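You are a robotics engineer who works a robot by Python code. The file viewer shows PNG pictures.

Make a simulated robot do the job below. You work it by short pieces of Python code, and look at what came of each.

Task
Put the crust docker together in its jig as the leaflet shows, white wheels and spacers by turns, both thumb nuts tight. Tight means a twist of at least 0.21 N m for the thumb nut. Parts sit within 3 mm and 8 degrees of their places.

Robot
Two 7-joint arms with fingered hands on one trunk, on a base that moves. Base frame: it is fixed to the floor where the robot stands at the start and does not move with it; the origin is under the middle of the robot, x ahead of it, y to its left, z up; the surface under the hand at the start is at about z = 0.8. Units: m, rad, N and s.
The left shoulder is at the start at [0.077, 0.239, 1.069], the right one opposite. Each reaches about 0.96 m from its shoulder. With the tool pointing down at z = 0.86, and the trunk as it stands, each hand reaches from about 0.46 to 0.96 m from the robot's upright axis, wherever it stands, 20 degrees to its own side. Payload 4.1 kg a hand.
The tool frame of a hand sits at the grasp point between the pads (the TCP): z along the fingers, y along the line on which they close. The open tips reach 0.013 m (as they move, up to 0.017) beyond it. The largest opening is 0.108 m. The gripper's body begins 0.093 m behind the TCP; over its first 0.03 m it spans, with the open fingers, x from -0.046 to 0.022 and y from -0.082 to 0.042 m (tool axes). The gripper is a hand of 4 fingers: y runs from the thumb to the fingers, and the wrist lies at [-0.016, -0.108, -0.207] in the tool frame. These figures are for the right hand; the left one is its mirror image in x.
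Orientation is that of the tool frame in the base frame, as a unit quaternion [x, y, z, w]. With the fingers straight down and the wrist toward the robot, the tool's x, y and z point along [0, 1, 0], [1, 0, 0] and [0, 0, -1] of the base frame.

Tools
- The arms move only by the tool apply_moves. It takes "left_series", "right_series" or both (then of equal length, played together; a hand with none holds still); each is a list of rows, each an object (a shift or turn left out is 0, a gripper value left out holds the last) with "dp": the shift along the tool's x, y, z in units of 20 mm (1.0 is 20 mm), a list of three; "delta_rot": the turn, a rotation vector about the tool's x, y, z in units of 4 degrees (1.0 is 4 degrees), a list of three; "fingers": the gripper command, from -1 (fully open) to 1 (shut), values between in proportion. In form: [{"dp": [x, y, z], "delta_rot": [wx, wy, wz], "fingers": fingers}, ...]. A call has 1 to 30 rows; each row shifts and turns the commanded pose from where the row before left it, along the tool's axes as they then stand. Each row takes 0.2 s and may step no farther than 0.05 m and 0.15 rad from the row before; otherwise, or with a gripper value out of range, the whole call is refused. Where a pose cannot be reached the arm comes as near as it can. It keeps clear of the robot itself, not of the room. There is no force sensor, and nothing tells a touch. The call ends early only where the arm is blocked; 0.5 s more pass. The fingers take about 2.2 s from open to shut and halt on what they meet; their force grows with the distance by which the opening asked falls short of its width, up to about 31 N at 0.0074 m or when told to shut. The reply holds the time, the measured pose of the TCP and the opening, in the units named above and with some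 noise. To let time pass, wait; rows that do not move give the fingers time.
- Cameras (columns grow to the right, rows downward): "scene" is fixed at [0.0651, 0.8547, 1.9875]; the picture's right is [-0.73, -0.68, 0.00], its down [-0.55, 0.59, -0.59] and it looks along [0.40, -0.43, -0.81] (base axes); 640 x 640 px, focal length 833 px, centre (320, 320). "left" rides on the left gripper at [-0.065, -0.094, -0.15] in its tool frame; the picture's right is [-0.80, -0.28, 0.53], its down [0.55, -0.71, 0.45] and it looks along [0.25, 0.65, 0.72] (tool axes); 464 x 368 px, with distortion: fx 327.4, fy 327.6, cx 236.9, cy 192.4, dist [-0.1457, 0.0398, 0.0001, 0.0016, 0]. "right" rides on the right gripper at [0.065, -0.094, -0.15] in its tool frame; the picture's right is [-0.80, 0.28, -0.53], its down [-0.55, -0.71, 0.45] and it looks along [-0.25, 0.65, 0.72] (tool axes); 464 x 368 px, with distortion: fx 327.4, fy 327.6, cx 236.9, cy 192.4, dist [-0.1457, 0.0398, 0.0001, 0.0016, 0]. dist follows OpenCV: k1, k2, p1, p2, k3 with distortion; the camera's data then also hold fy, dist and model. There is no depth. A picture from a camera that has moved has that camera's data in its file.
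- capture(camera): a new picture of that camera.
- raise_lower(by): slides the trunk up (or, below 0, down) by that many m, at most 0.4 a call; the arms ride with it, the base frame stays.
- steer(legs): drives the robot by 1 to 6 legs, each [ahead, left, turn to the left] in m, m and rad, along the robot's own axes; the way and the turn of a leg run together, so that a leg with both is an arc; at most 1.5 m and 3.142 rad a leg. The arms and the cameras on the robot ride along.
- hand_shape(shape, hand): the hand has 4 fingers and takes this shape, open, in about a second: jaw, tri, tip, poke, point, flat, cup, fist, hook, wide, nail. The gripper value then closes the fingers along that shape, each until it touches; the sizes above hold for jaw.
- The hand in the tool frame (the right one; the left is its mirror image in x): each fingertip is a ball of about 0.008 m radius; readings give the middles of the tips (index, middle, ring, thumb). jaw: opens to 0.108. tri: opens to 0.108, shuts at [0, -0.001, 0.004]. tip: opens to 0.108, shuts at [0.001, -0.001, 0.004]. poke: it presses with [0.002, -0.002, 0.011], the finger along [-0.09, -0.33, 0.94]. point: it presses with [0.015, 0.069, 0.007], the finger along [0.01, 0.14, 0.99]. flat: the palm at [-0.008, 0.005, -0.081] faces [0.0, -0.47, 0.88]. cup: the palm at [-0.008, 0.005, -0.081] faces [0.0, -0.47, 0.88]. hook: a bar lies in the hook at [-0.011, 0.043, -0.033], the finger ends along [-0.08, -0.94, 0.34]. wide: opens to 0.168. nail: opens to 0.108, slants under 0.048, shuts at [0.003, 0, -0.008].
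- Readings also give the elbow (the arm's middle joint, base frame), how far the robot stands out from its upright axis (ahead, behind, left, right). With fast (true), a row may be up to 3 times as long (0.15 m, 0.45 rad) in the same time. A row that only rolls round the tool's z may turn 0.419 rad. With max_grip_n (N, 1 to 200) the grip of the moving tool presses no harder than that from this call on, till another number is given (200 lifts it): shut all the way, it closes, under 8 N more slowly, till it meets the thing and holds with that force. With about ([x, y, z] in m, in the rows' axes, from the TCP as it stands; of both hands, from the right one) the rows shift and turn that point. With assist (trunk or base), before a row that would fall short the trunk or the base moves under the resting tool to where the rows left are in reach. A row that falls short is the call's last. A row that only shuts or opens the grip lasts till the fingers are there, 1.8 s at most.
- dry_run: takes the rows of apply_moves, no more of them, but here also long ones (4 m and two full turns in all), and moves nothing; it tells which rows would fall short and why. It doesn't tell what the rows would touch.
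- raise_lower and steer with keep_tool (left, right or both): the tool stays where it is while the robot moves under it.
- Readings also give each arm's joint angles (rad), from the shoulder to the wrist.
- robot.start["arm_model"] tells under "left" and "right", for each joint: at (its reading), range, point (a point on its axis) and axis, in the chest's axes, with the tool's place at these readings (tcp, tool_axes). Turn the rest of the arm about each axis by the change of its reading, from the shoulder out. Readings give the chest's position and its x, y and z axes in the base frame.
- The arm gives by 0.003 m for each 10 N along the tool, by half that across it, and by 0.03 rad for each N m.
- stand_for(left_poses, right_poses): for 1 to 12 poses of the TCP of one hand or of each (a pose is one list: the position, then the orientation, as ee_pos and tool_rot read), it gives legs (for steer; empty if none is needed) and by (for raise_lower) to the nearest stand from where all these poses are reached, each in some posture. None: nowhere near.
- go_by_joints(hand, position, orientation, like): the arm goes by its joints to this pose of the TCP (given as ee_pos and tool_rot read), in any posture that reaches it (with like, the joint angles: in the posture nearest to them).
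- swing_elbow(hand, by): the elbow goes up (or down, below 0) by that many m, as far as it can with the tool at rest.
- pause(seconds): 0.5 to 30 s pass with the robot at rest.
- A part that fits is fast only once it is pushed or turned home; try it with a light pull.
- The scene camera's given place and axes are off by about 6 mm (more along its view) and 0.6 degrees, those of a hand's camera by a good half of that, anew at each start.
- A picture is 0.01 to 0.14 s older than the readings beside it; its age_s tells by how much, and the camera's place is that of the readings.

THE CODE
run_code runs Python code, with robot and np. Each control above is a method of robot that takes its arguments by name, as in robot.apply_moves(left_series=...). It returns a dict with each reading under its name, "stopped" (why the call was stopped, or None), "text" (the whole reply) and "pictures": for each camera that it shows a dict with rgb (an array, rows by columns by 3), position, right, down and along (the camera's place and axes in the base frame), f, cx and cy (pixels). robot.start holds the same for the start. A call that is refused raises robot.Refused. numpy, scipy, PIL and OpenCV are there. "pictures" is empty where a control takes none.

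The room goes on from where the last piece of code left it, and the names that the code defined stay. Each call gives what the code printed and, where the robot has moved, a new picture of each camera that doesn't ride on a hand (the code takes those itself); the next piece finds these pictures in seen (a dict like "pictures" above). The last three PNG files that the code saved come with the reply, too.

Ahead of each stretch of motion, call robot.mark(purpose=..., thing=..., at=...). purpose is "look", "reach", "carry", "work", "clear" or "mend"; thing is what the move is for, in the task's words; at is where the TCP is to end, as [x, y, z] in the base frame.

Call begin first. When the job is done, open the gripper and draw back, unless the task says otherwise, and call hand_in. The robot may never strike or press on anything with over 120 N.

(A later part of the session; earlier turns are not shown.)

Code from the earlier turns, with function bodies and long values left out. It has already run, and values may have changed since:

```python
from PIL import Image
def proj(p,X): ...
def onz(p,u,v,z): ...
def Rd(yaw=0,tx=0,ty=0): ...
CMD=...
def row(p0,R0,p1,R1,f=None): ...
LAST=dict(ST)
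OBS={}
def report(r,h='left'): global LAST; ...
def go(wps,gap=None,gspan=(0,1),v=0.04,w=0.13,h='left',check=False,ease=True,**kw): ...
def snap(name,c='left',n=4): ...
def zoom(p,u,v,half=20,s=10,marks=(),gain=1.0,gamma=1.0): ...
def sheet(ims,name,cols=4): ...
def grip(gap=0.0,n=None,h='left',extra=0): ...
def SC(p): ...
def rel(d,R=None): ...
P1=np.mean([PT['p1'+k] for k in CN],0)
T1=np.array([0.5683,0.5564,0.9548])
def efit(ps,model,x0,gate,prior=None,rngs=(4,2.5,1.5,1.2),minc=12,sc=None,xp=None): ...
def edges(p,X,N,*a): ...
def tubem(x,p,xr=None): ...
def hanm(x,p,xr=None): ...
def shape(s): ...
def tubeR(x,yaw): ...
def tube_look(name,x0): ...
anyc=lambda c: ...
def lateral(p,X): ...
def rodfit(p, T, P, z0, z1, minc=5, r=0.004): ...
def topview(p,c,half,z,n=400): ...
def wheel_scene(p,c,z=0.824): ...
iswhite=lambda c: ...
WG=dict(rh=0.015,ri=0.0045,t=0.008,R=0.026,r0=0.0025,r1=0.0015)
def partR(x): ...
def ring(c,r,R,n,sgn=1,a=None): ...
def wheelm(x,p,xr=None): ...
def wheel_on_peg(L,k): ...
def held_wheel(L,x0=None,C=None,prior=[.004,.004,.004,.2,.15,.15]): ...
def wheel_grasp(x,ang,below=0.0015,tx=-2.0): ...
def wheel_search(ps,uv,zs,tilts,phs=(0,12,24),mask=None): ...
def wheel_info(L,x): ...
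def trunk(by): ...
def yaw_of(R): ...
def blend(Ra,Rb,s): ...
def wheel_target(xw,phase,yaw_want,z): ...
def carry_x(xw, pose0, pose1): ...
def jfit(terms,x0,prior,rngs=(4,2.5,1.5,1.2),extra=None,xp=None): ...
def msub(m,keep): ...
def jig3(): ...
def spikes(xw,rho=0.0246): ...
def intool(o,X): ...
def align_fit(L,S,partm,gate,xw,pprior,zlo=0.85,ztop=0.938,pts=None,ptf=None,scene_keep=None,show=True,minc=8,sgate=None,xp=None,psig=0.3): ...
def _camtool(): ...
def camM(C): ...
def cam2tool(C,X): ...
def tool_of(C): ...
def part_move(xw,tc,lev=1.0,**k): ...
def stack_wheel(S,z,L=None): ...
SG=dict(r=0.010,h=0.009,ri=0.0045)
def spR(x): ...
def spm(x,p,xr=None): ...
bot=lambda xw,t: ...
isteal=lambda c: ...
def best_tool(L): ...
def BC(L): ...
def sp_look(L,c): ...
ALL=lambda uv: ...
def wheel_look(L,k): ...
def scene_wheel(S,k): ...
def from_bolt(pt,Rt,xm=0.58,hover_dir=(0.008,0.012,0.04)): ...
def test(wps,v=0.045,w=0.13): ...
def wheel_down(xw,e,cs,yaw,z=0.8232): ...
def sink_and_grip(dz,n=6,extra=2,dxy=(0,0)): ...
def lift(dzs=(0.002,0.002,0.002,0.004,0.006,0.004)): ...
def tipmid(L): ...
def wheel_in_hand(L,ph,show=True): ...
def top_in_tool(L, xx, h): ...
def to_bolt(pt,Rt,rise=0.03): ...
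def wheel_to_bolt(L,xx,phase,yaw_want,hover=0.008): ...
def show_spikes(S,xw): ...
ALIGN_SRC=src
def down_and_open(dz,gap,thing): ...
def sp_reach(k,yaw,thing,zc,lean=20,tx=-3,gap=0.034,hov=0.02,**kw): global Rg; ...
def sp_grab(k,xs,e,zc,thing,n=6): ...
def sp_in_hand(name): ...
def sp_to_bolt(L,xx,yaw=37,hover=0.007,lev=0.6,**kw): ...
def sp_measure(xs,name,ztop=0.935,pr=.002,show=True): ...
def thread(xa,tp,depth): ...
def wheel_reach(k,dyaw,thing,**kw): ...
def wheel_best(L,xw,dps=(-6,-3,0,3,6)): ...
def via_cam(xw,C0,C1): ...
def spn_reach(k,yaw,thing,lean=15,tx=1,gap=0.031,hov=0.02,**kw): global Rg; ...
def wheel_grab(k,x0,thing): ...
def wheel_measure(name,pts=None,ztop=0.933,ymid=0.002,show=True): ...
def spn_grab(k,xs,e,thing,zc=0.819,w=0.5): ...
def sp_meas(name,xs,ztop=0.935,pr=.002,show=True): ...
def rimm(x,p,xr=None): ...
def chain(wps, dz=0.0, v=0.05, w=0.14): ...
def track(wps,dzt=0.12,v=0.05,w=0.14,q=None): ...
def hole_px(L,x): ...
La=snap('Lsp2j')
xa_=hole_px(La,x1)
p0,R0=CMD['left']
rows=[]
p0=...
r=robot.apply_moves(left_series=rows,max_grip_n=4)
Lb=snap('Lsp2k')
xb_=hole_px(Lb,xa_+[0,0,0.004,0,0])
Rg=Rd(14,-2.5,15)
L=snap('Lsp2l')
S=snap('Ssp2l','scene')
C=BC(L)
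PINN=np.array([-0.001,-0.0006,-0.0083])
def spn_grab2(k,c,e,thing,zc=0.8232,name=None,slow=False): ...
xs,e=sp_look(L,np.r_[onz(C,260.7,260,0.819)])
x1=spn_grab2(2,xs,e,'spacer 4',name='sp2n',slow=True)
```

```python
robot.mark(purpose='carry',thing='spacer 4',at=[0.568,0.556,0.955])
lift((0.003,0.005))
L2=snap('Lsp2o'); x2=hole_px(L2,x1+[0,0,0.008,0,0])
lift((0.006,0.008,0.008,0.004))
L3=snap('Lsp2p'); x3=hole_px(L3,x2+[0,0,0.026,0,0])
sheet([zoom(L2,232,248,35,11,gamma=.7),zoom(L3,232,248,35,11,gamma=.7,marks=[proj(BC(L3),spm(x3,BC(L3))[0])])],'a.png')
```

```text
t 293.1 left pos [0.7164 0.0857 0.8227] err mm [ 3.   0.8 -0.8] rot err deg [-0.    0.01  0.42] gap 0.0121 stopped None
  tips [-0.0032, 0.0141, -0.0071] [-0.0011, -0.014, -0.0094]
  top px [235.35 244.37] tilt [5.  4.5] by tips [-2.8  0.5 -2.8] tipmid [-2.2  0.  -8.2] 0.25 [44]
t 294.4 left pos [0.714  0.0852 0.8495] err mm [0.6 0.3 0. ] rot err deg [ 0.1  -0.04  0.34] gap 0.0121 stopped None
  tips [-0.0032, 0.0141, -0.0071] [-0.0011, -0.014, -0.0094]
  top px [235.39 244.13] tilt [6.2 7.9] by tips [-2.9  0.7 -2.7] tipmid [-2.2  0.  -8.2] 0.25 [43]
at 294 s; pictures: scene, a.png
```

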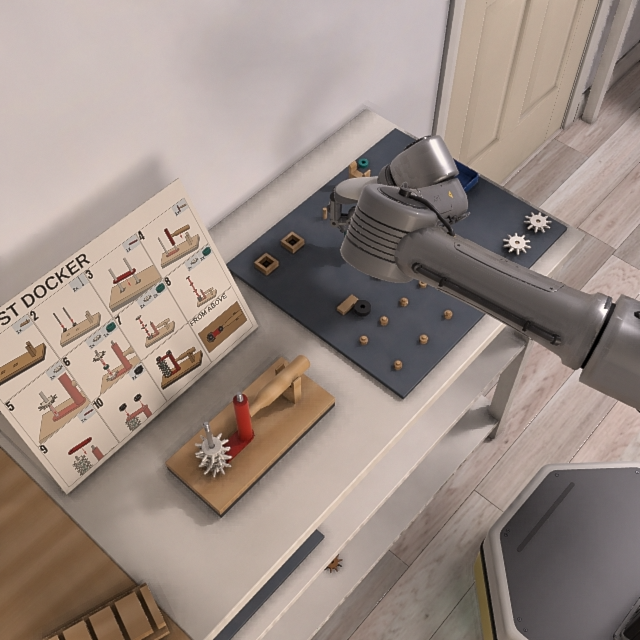

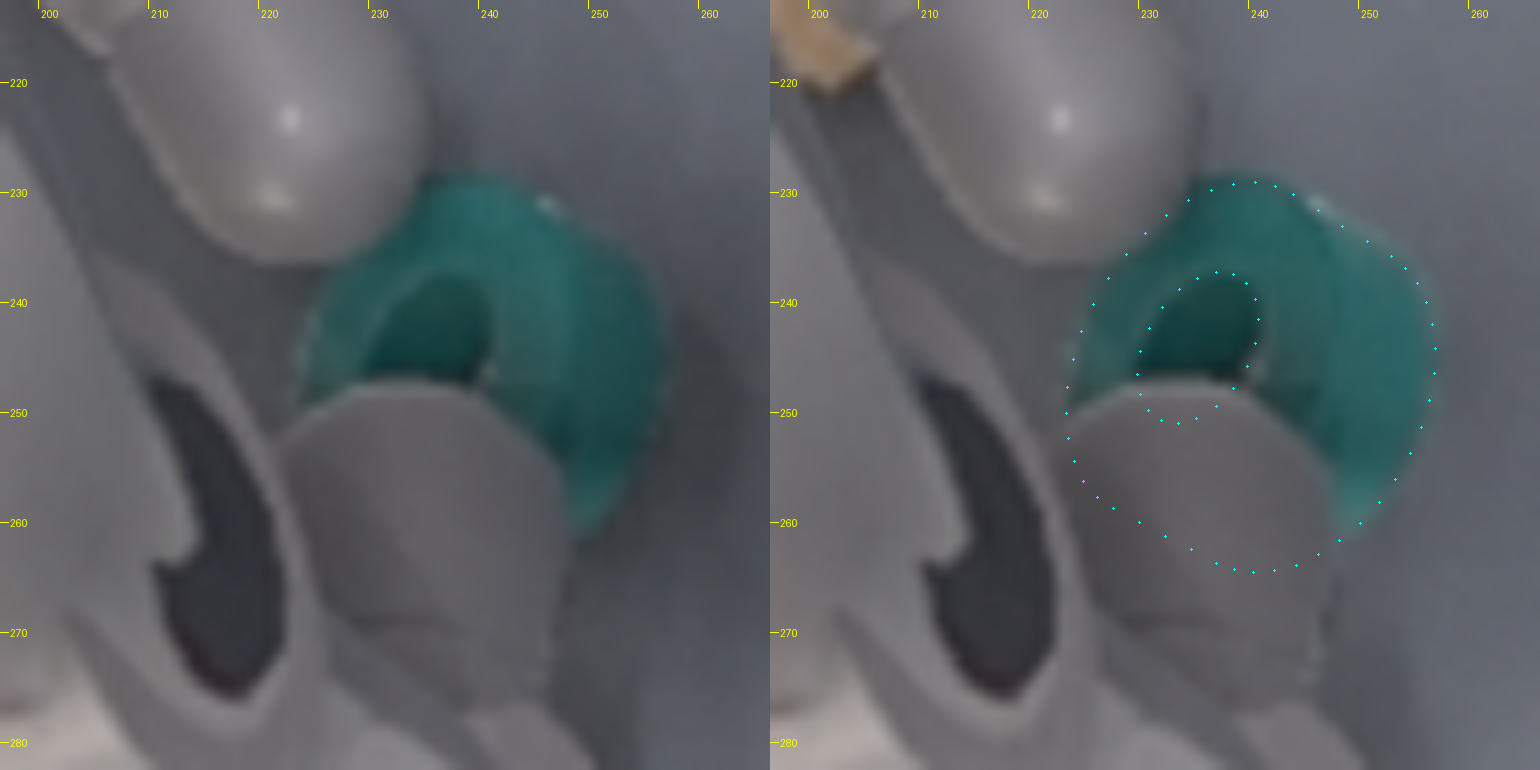

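```python
def teal(o):
    c=o['rgb'].astype(float); return np.clip((c[...,1]-c[...,0])/(c[...,1]+c[...,0]+1),0,None)
ims=[]
for o in(OBS['Lsp2nm'],L2,L3):
    t=teal(o)[222:268,218:262]; m=np.clip((t-0.03)/0.2,0,1); yy,xx=np.mgrid[222:268,218:262]
    g=o['rgb'][233:247,228:244].astype(float)[...,1]; hole=np.clip((np.percentile(g,85)-g)/np.percentile(g,85)-0.1,0,0.25); y2,x2_=np.mgrid[233:247,228:244]
    print('blob',(m*xx).sum()/m.sum(),(m*yy).sum()/m.sum(),m.sum(),'hole',(hole*x2_).sum()/hole.sum(),(hole*y2).sum()/hole.sum(),hole.sum())
    for col in(238,244,250): 
        pr=m[:,col-218]; print('   col',col,'top edge',222+ (1-pr[:16]).sum().round(2),end='')
    print('  right edge',[(246+m[r-222,28:].sum()).round(2) for r in(238,244,252)],'left',[(230-m[r-222,:12].sum()).round(2) for r in(240,246)])
    ims.append(Image.fromarray((m*255).astype(np.uint8)).resize((528,552),Image.BICUBIC).convert('RGB'))
sheet(ims,'a.png')
```

```text
blob 241.95086330700767 241.67715273545608 640.7570751502404 hole 235.15805572814605 242.45872962768243 17.15
   col 238 top edge 227.37   col 244 top edge 229.38   col 250 top edge 232.26  right edge [np.float64(256.23), np.float64(257.07), np.float64(255.52)] left [np.float64(225.15), np.float64(224.19)]
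blob 242.7604667679646 242.24588619692096 643.3288769368353 hole 235.35979672881464 241.96190347984114 24.355737704918035
   col 238 top edge 228.23   col 244 top edge 229.27   col 250 top edge 233.17  right edge [np.float64(256.75), np.float64(258.28), np.float64(257.01)] left [np.float64(225.18), np.float64(224.39)]
blob 242.77708333343944 242.254108080555 631.577062171749 hole 235.55457025920873 241.7394270122783 24.433333333333334
   col 238 top edge 228.52   col 244 top edge 229.47   col 250 top edge 233.14  right edge [np.float64(256.71), np.float64(258.3), np.float64(256.75)] left [np.float64(225.55), np.float64(224.37)]
at 294 s; pictures: a.png
```

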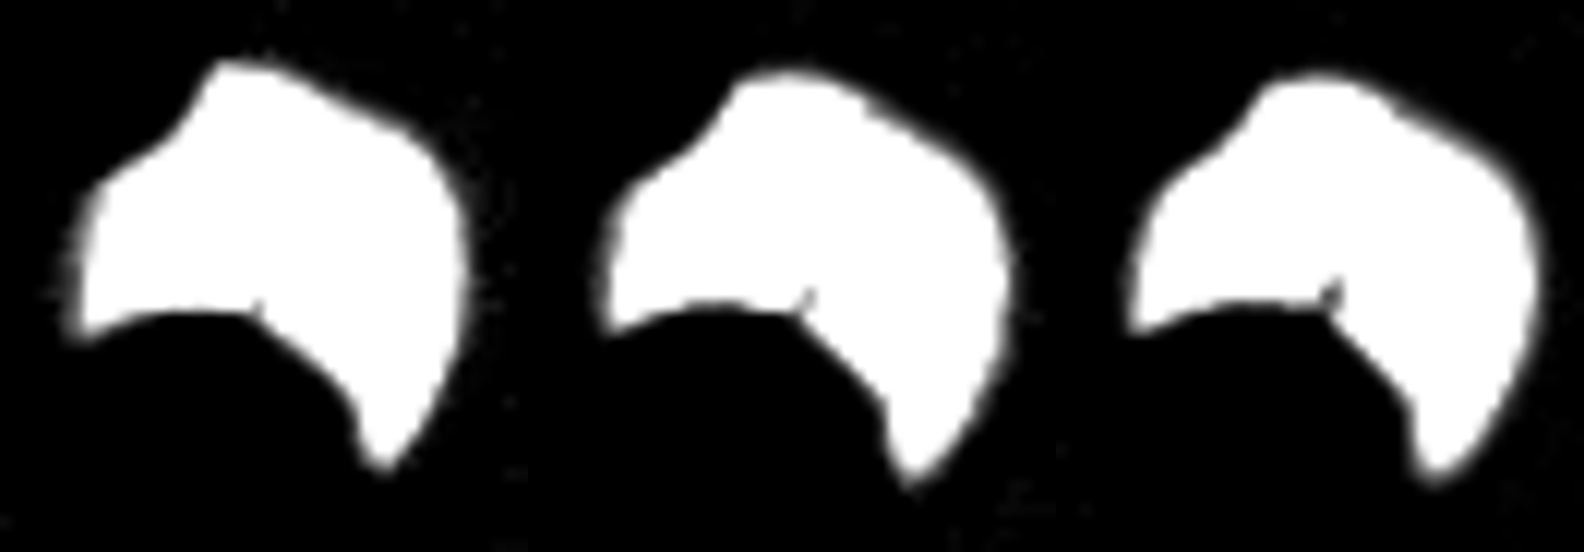

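```python
x3[3:]=np.radians([5.3,6.0])
xs=sp_to_bolt(L3,x3,yaw=38,lev=0.7,hover=0.007,rise=0.012)
assert LAST['left_finger_gap']>0.005
xs[3:]=np.radians([1,2.3])
xa,tp=sp_meas('sp2q',xs,pr=.003); print(LAST['left_fingertips'])
```

```text
t 298.7 left pos [0.5667 0.5583 0.968 ] err mm [ 0.3  0.1 -0.1] rot err deg [-0.07  0.01  0.26] gap 0.0118 stopped None
part [0.5707 0.5567 0.9705] [1.6 2.3] cam mm [ 1.4 -1.2  1.5] [-0.02 -0.28 -0.07] bolts [ 0.8 -0.2  1.1  0.8] [43, 60, 40, 20, 61, 59, 18] [0.28, 0.25, 0.56, 0.34, 0.2, 0.17, 0.13] 
  part-tip mm [ 1.6  0.5 15.7] sd [0.23 0.39] in tool [-2.1  1.7 -1. ]
  part-T1 mm [ 2.4  0.3 15.7]
[[-0.0032, 0.0141, -0.0071], [0.0089, -0.0032, -0.0617], [0.0274, -0.0058, -0.0691], [-0.0011, -0.014, -0.0094]]
at 299 s; pictures: scene, a.png
```

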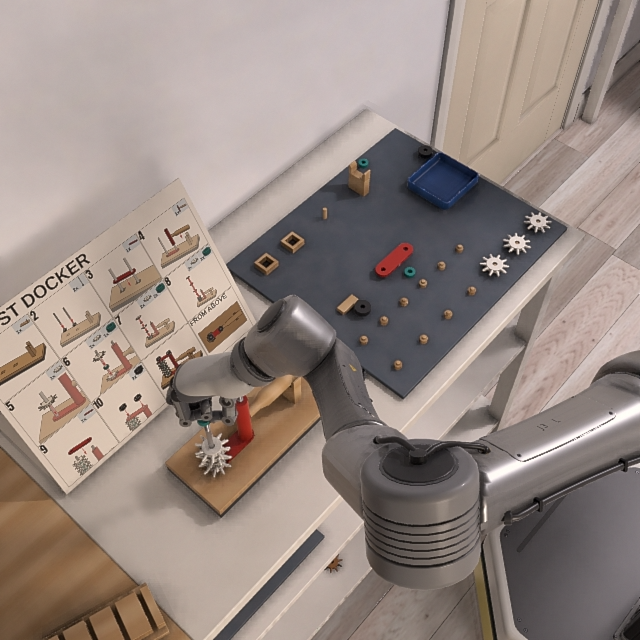

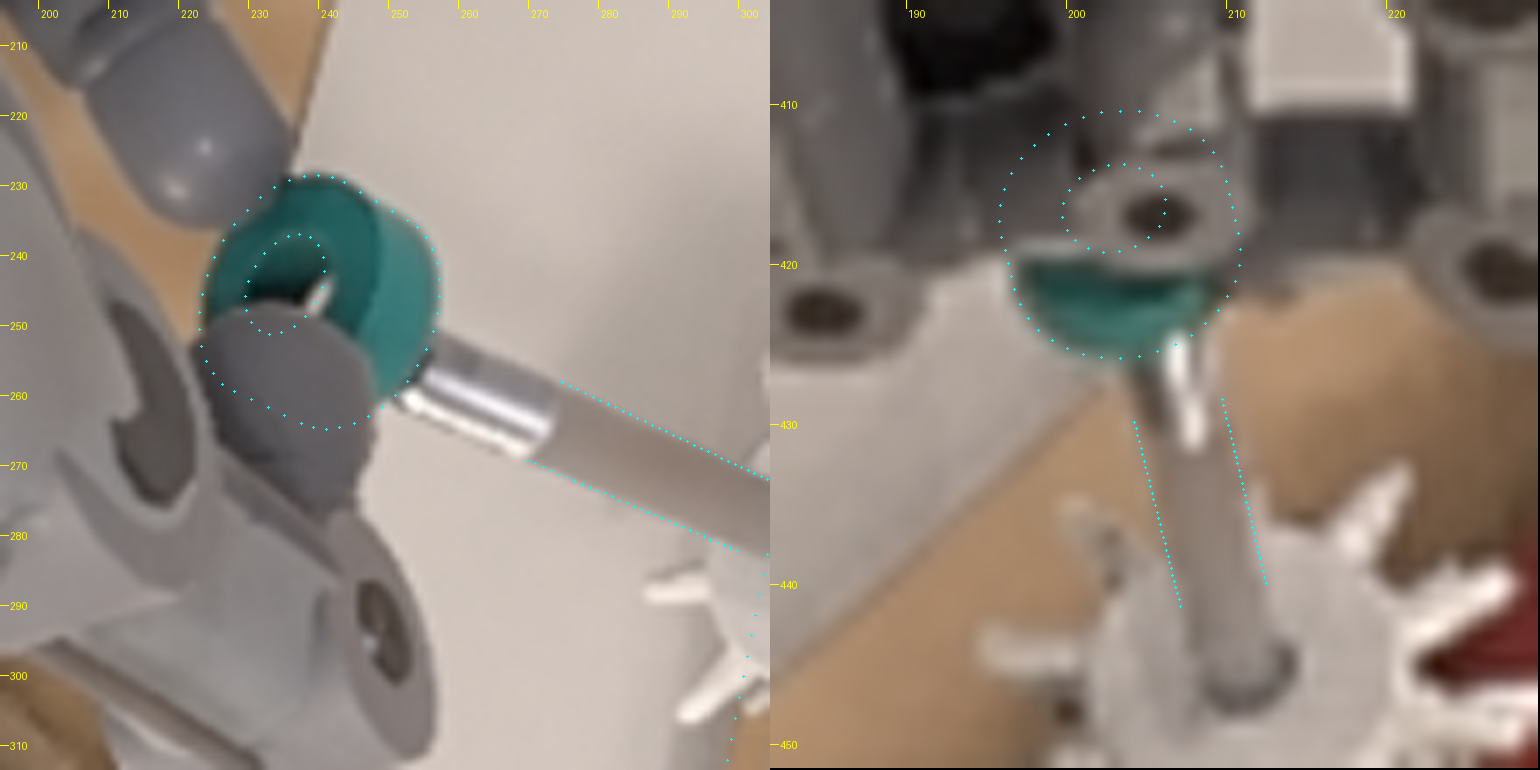

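```python
def botc(x): return x[:3]-spR(x)[:,2]*SG['h']
off=(xa[:3]-botc(xa))*[0.7,0.7,0]
xs=part_move(xa,0.8*tp+0.2*T1+off+[0,0,SG['h']+0.0018],lev=0.0,v=0.005)
xa,tp=sp_meas('sp2r',xs); print('bottom-tip',(botc(xa)-tp)*1e3)
```

```text
t 299.5 left pos [0.5658 0.5579 0.9636] err mm [0.9 0.4 0.9] rot err deg [-0.07  0.01  0.26] gap 0.0118 stopped None
part [0.5691 0.5562 0.9655] [1.2 3. ] cam mm [-0.2 -1.8  1.2] [-0.34 -0.1  -0.  ] bolts [ 0.5 -0.1 -0.1 -1.2] [44, 60, 27, 34, 63, 60, 17] [0.25, 0.24, 0.68, 0.23, 0.25, 0.21, 0.22] 
  part-tip mm [ 0.3 -0.1 10.7] sd [0.22 0.41] in tool [-2.1  2.  -0.8]
  part-T1 mm [ 0.8 -0.2 10.7]
bottom-tip [-0.1923  0.0737  2.0956]
at 300 s; pictures: scene, a.png
```

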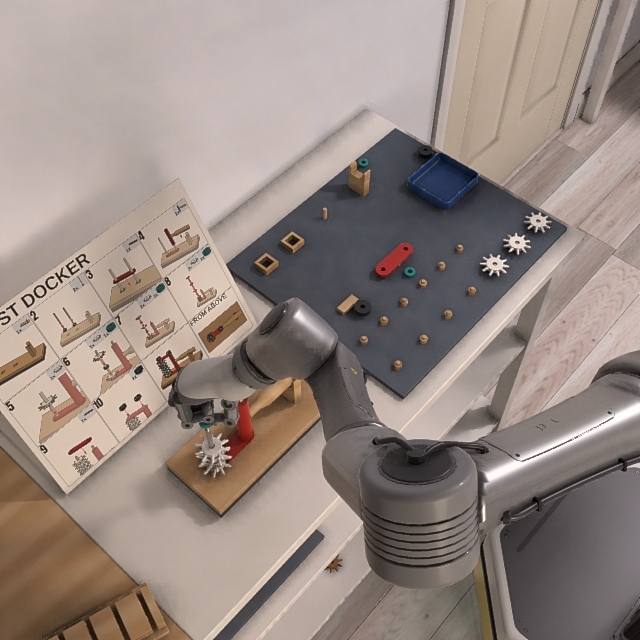

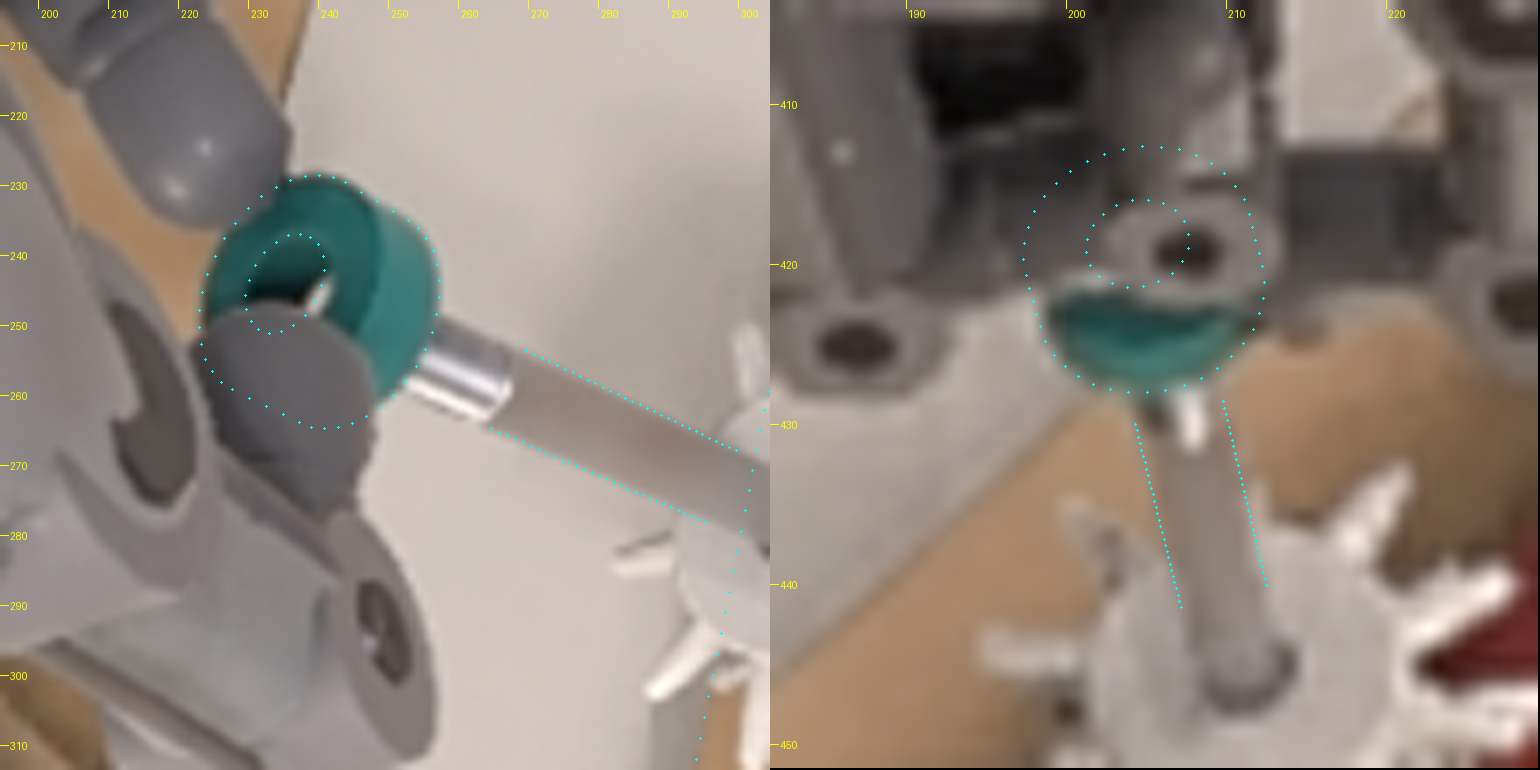

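```python
xs=thread(xa,xa[:3]+[-0.0001,0,0],0.013)
xa,tp=sp_meas('sp2s',xs,ztop=0.925)
```

```text
t 300.8 left pos [0.5664 0.5562 0.9493] err mm [ 1.6 -1.3 -0.4] rot err deg [-0.07  0.01  0.26] gap 0.0111 stopped None
  tips [-0.0024, 0.0132, -0.0077] [-0.001, -0.0145, -0.0079]
part [0.5676 0.5556 0.9514] [0.7 1.6] cam mm [ 0.5 -1.1  1. ] [-0.3  -0.1  -0.03] bolts [ 0.1 -0.6 -0.  -1.1] [35, 60, 19, 34, 63, 60, 19] [0.08, 0.24, 0.44, 0.31, 0.16, 0.17, 0.15] 
  part-tip mm [-0.8 -0.2 -3.4] sd [0.22 0.41] in tool [-2.4  0.6 -1.9]
  part-T1 mm [-0.7 -0.8 -3.4]
at 301 s; pictures: scene, a.png
```

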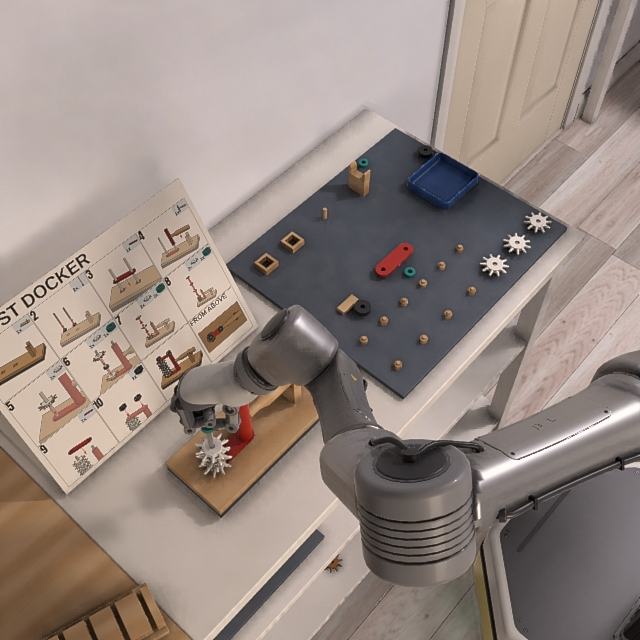

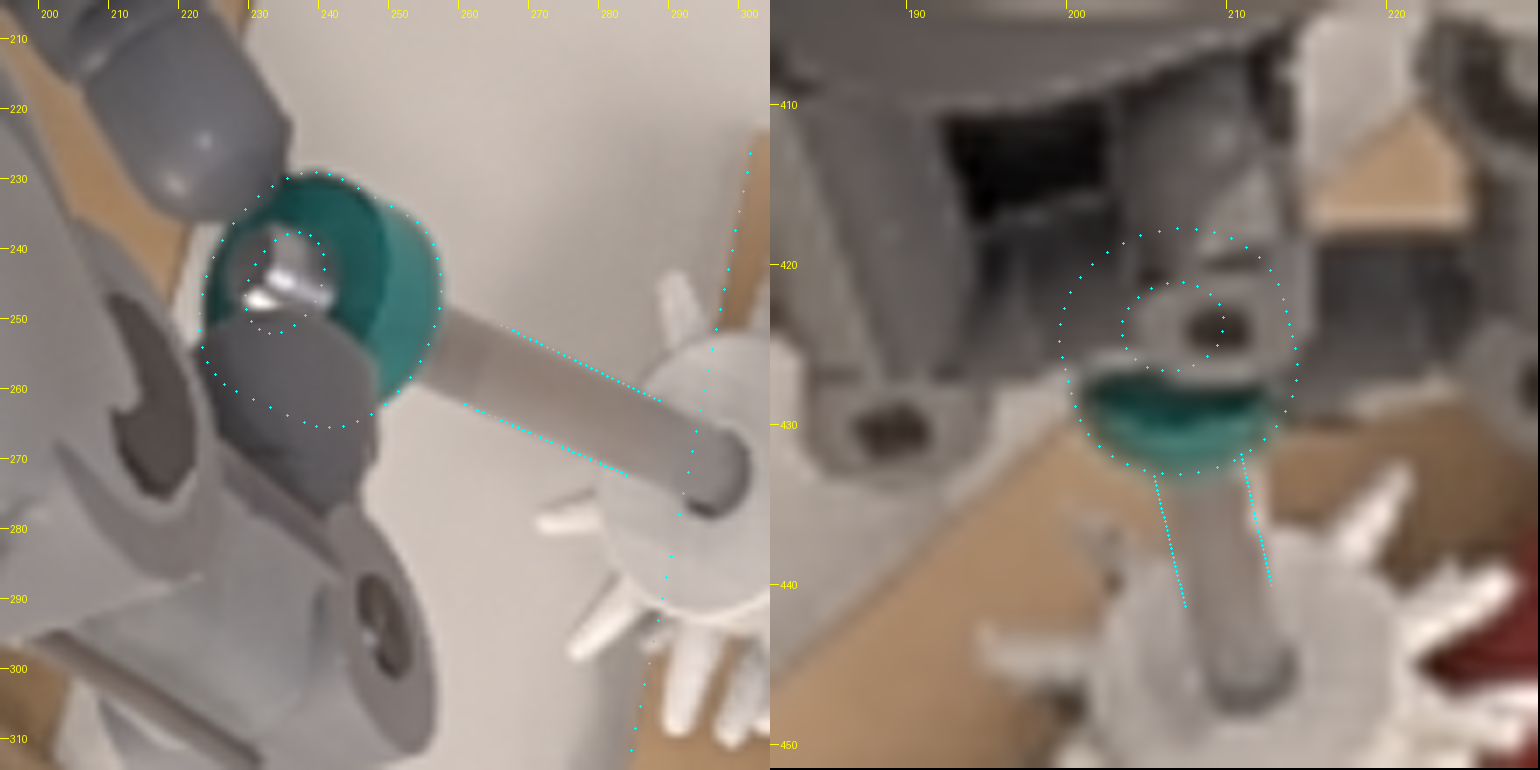

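```python
def after_spacer(thing,ztop,name):
    robot.mark(purpose='clear',thing=thing,at=list(CMD['left'][0]+[0,0,0.04]))
    shape('tip')
    S=snap('S'+name,'scene'); L=snap('L'+name); sheet([zoom(S,212,440,40,10,gamma=.8),zoom(L,270,255,60,7,gamma=.8)],'b.png')
    xx=efit([SC(S)],spm,np.r_[P1[:2],ztop,0,0],isteal,prior=[.0005,.0005,.004,1e-3,1e-3]); print('spacer top',xx[:3],efit.rms,efit.n)
    assert abs(xx[2]-ztop)<0.003 and efit.n[0]>25
after_spacer('spacer 4',0.895,'sp2t')
x0=wheel_reach(3,-18,'white wheel 5')
```

```text
t 301.7 left pos [0.5663 0.5563 0.9496] err mm [ 1.5 -1.2 -0.1] rot err deg [-0.07  0.01  0.26] gap 0.1043 stopped None
spacer top [0.5683 0.5576 0.8962] 0.24 [56]
t 306.6 left pos [ 0.4914 -0.0581  0.8417] err mm [3.  0.5 0.7] rot err deg [ 0.07 -0.08 -0.06] gap 0.0487 stopped None
wheel [ 0.4882 -0.0581  0.826 ] -0.8 0.16 [136] cmd-best [-2.  -0.2 -0.6]
[1.499, 0.52, -1.915, 2.213, 0.457, -1.29, 2.037]
t 307.9 left pos [ 0.488  -0.0593  0.8228] err mm [1.8 0.5 0. ] rot err deg [0.09 0.08 0.23] gap 0.0523 stopped None
[[-0.0003, 0.0342, 0.0051], [0.0092, -0.0039, -0.051], [0.0266, -0.0081, -0.0607], [0.0027, -0.0339, 0.0032]]
wheel [ 0.488 -0.058  0.826] -0.9 0.12 [130] cmd-best [-1.4 -0.4 -0.1]
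mid [ 0.488  -0.058   0.8223] normal [-0.  0.  1.] tips in wheel frame [array([ 32.6, -12. ,  -4.1]), array([-31.4,  11.6,  -3.2])]
low spikes [[0.4634, -0.0576, 0.8223], [0.4683, -0.0432, 0.8223], [0.4679, -0.0722, 0.8223]]
at 308 s; pictures: scene, b.png, a.png
```

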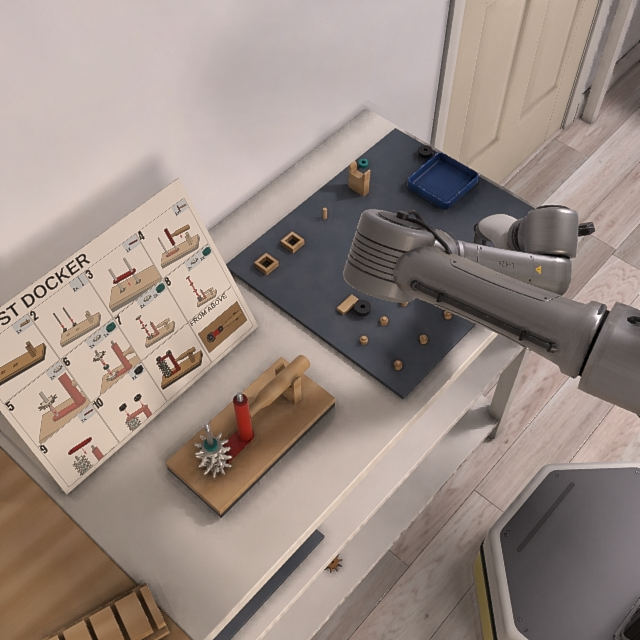

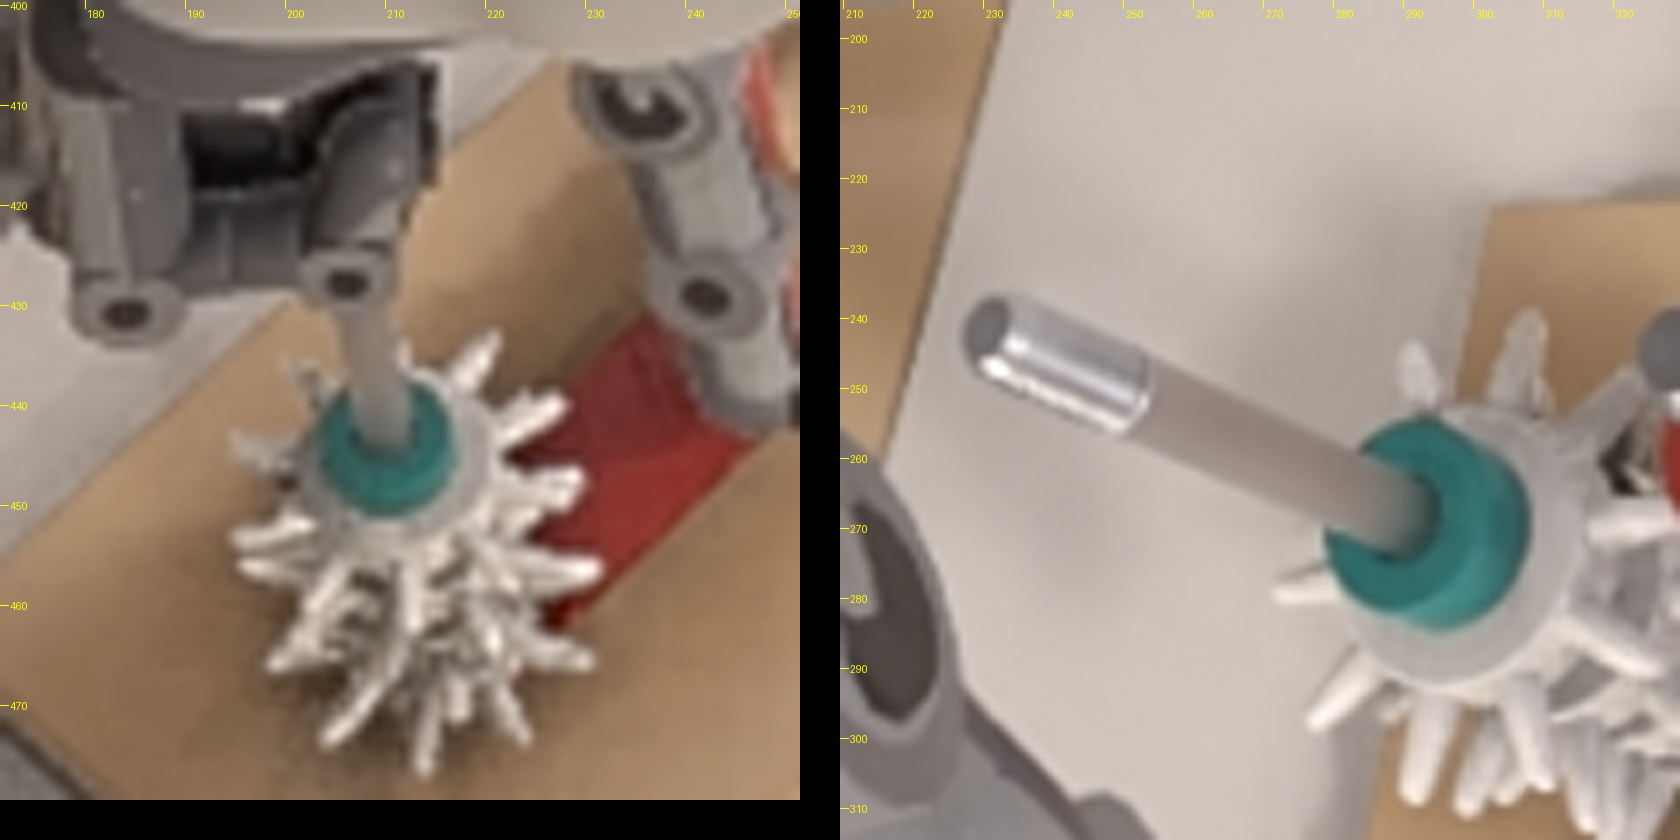

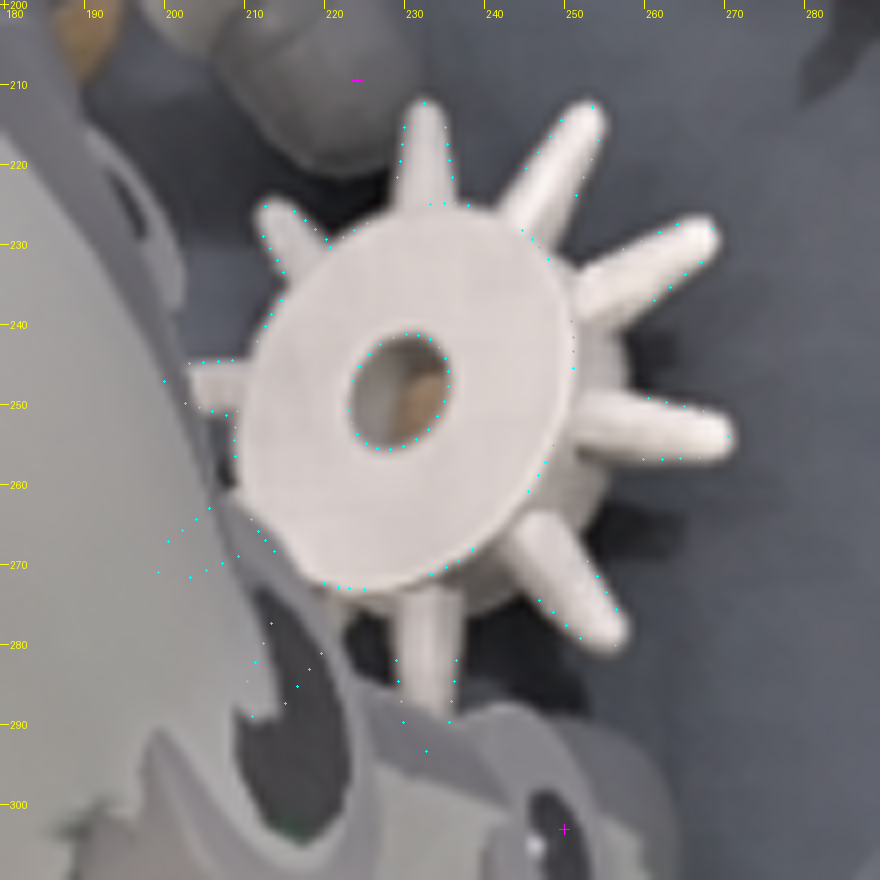

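```python
L,x2=wheel_grab(3,x0,'white wheel 5')
def good_hold(L,x2):
    m=cam2tool(BC(L),x2[:3]-partR(x2)[:,2]*WG['t']/2); return np.linalg.norm(np.degrees(x2[4:]))<10 and m[2]<tipmid(L)[2]-0.002 and LAST['left_finger_gap']>0.012 and x2[2]>0.838
assert good_hold(L,x2)
HELD=(x2.copy(),BC(L)); ET1=np.array([-0.0006,-0.0006,0.0005])
xw=wheel_to_bolt(L,x2,21,38,hover=0.007)
ZLO=0.905
xa,tp=wheel_measure('w3e')
```

```text
t 309.6 left pos [ 0.4882 -0.0594  0.823 ] err mm [2.  0.4 0.2] rot err deg [0.09 0.08 0.23] gap 0.0327 stopped None
  tips [[-0.0013, 0.0211, 0.0039], [0.0089, -0.004, -0.0598], [0.0276, -0.0076, -0.0676], [0.0027, -0.0261, 0.0033]]
t 311.1 left pos [ 0.4893 -0.0598  0.8435] err mm [ 3.1 -0.   0.7] rot err deg [0.09 0.08 0.23] gap 0.0303 stopped None
  tips [-0.0013, 0.0211, 0.0039] [0.0027, -0.0261, 0.0033]
held [ 0.4872 -0.0593  0.8481] [-3.8  0.9 -1.3] 0.1 [109] mid in tool [ 0.3 -1.4 -1.2] tipmid [ 0.7 -2.5  3.6] normal in tool [-0.02  0.   -1.  ]
yaw 41.98662263944946 Xt [-0.0006 -0.0025 -0.0066]
t 315.2 left pos [0.5683 0.558  0.9626] err mm [-1.   0.2 -0.5] rot err deg [0.11 0.04 0.22] gap 0.0305 stopped None
part [0.5694 0.5585 0.9681] [57.   0.7 -0.1] cam mm [1.7 0.1 1. ] [-0.18 -0.22 -0.13] bolts [ 0.8 -0.8 -0.1 -0.9] [103, 59, 23, 36, 73, 58] [0.34, 0.36, 0.4, 0.08, 0.18, 0.35] [-0.1]
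  part-tip mm [ 0.3  2.9 13.3] sd [0.22 0.69] in tool [ 0.4 -0.6 -4.6]
  part-T1 mm [ 1.1  2.1 13.3] tipmid -0.0025000000000000005
[[200.6, 435.6], [211.4, 433.3], [190.8, 432.0], [219.1, 425.9]]
at 315 s; pictures: scene, a.png, b.png
```

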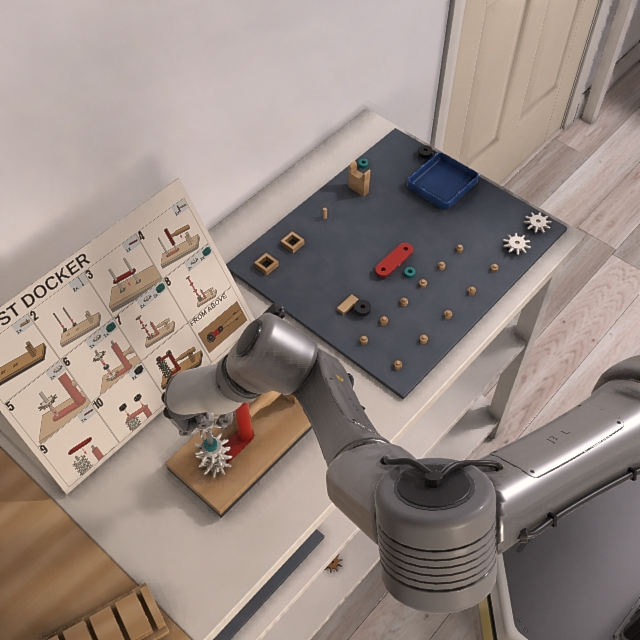

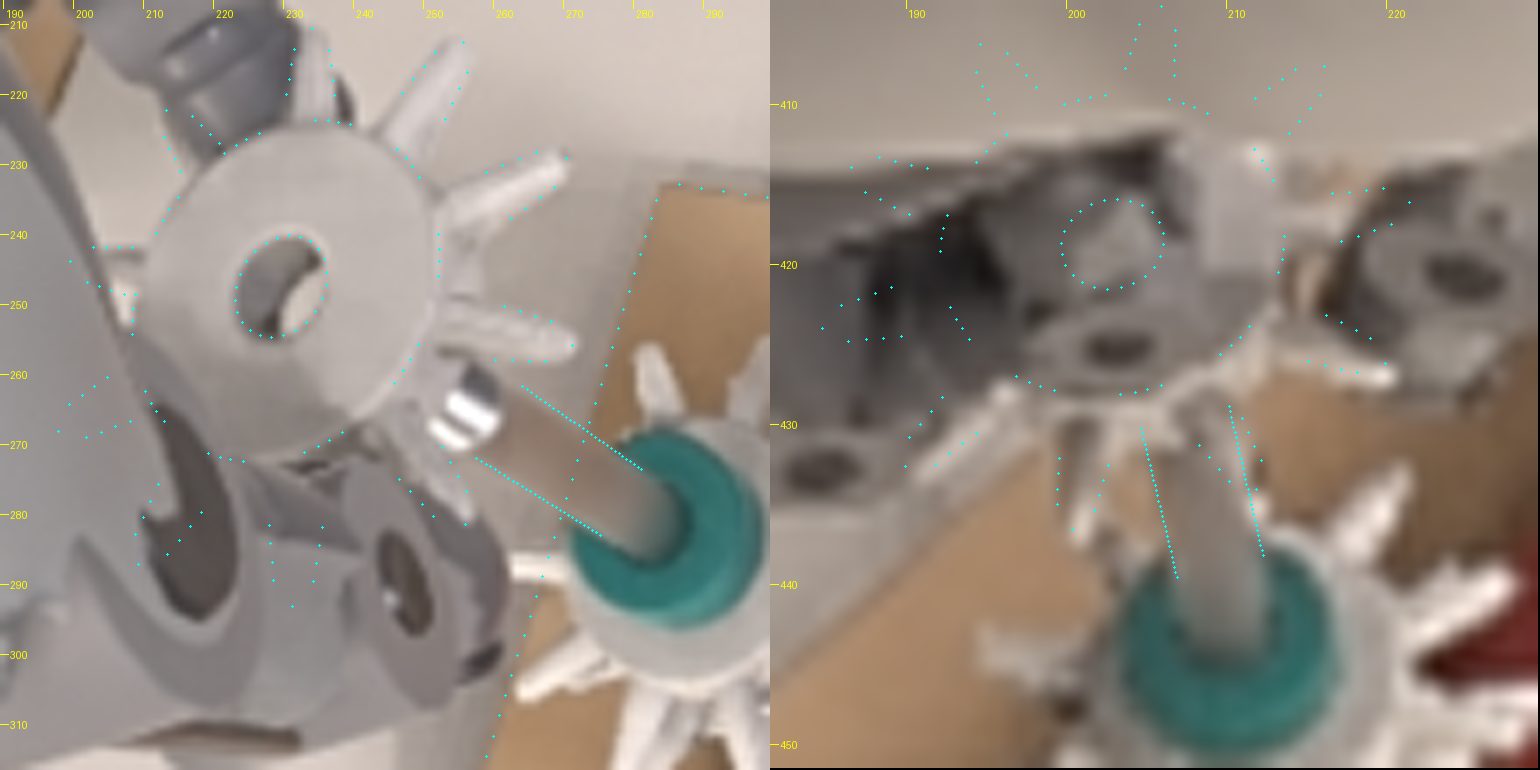

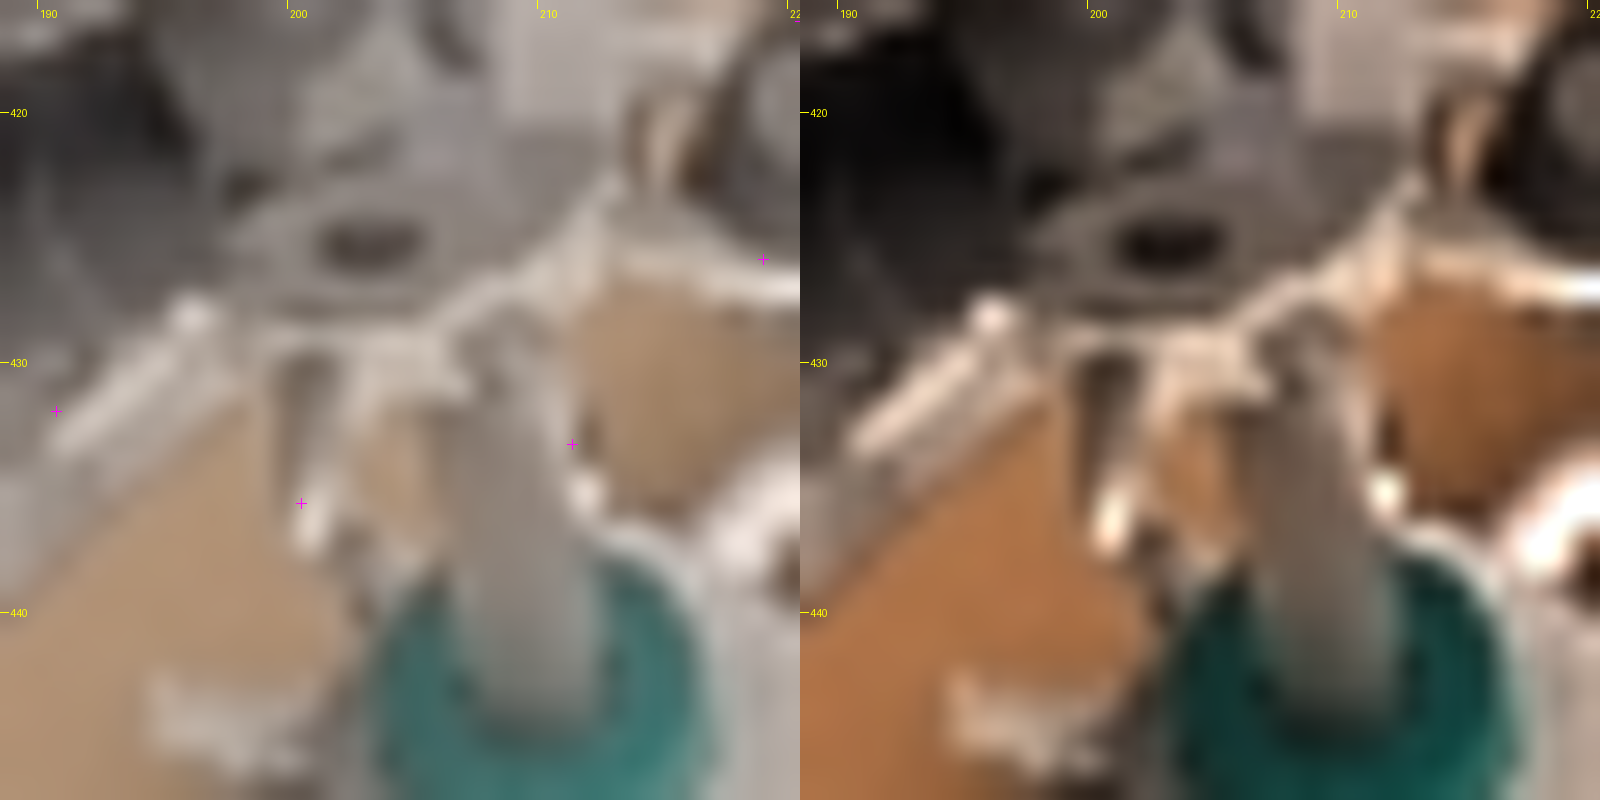

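```python
src=ALIGN_SRC.replace("(sc,rod,anyc,4,0.3)]","(lambda x:SC(SROD),lambda x,p:cyl(p,at(x,zlo+0.008),at(x,0.95),0.004,n=30,caps=(False,False)),anyc,4,0.3)]").replace("[.004]*3+[.001]*4","[.004]*3+[.0006]*2+[.001]*2")
exec(src); ALIGN_SRC2=src
T1=T1+[0.0004,-0.0001,0]
SROD=OBS['Ssp2t']
print(rodfit(SC(SROD),T1,P1,0.905,0.93), rodfit(SC(OBS['Ssp1f']),T1,P1,0.89,0.95))
xb,tp=wheel_measure('w3e',pts=[(191.0,432.9),(200.8,436.6)],show=False)
ym=cam2tool(align_fit.C,xb[:3]-partR(xb)[:,2]*0.004)[1]-tipmid(OBS['Lw3e'])[1]; print('ym',ym)
```

```text
(array([0.5131, 0.8583, 0.    ]), array([-0.    , -0.0012,  0.0041])) (array([0.5131, 0.8583, 0.    ]), array([ 0.0004, -0.0017,  0.0035]))
part [0.5689 0.559  0.9672] [57.2  0.5 -0.3] cam mm [1.4 0.6 0.1] [-0.17 -0.44 -0.1 ] bolts [ 0.1 -0.3 -0.6 -0.7] [101, 59, 23, 36, 74, 52] [0.35, 0.37, 0.28, 0.1, 0.2, 0.24] [-0.1 -0.1 -0.1 -0.2]
  part-tip mm [ 0.2  3.  12.4] sd [0.17 0.32] in tool [ 0.4 -0.6 -4.6]
  part-T1 mm [ 0.2  2.7 12.4] tipmid -0.0025000000000000005
ym 0.0018946990207173563
at 315 s; pictures: none, as the robot has not moved
```

```python
x3=part_move(xb,0.5*tp+0.5*T1+[0,0.0002,WG['t']+0.002],lev=0.0,v=0.005)
xa,tp=wheel_measure('w3f',ymid=ym,ztop=0.93)
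```

```text
t 316.4 left pos [0.5684 0.5554 0.9606] err mm [-0.7  0.2  0.5] rot err deg [0.26 0.1  0.22] gap 0.0305 stopped None
part [0.569  0.5554 0.9649] [56.8  1.  -0. ] cam mm [ 0.4 -0.4  0.4] [-0.23 -0.03 -0.06] bolts [-0.  -0.3  0.1 -0.6] [95, 57, 25, 36, 75, 52] [0.4, 0.31, 0.42, 0.14, 0.13, 0.26] [-0.1]
  part-tip mm [ 0.3 -0.6 10.1] sd [0.22 0.67] in tool [ 0.7 -0.3 -4. ]
  part-T1 mm [ 0.3 -0.9 10.1] tipmid -0.0020499999999999997
[[202.7, 435.4], [213.5, 433.1], [192.9, 431.7], [221.1, 425.8]]
at 316 s; pictures: scene, a.png, b.png
```

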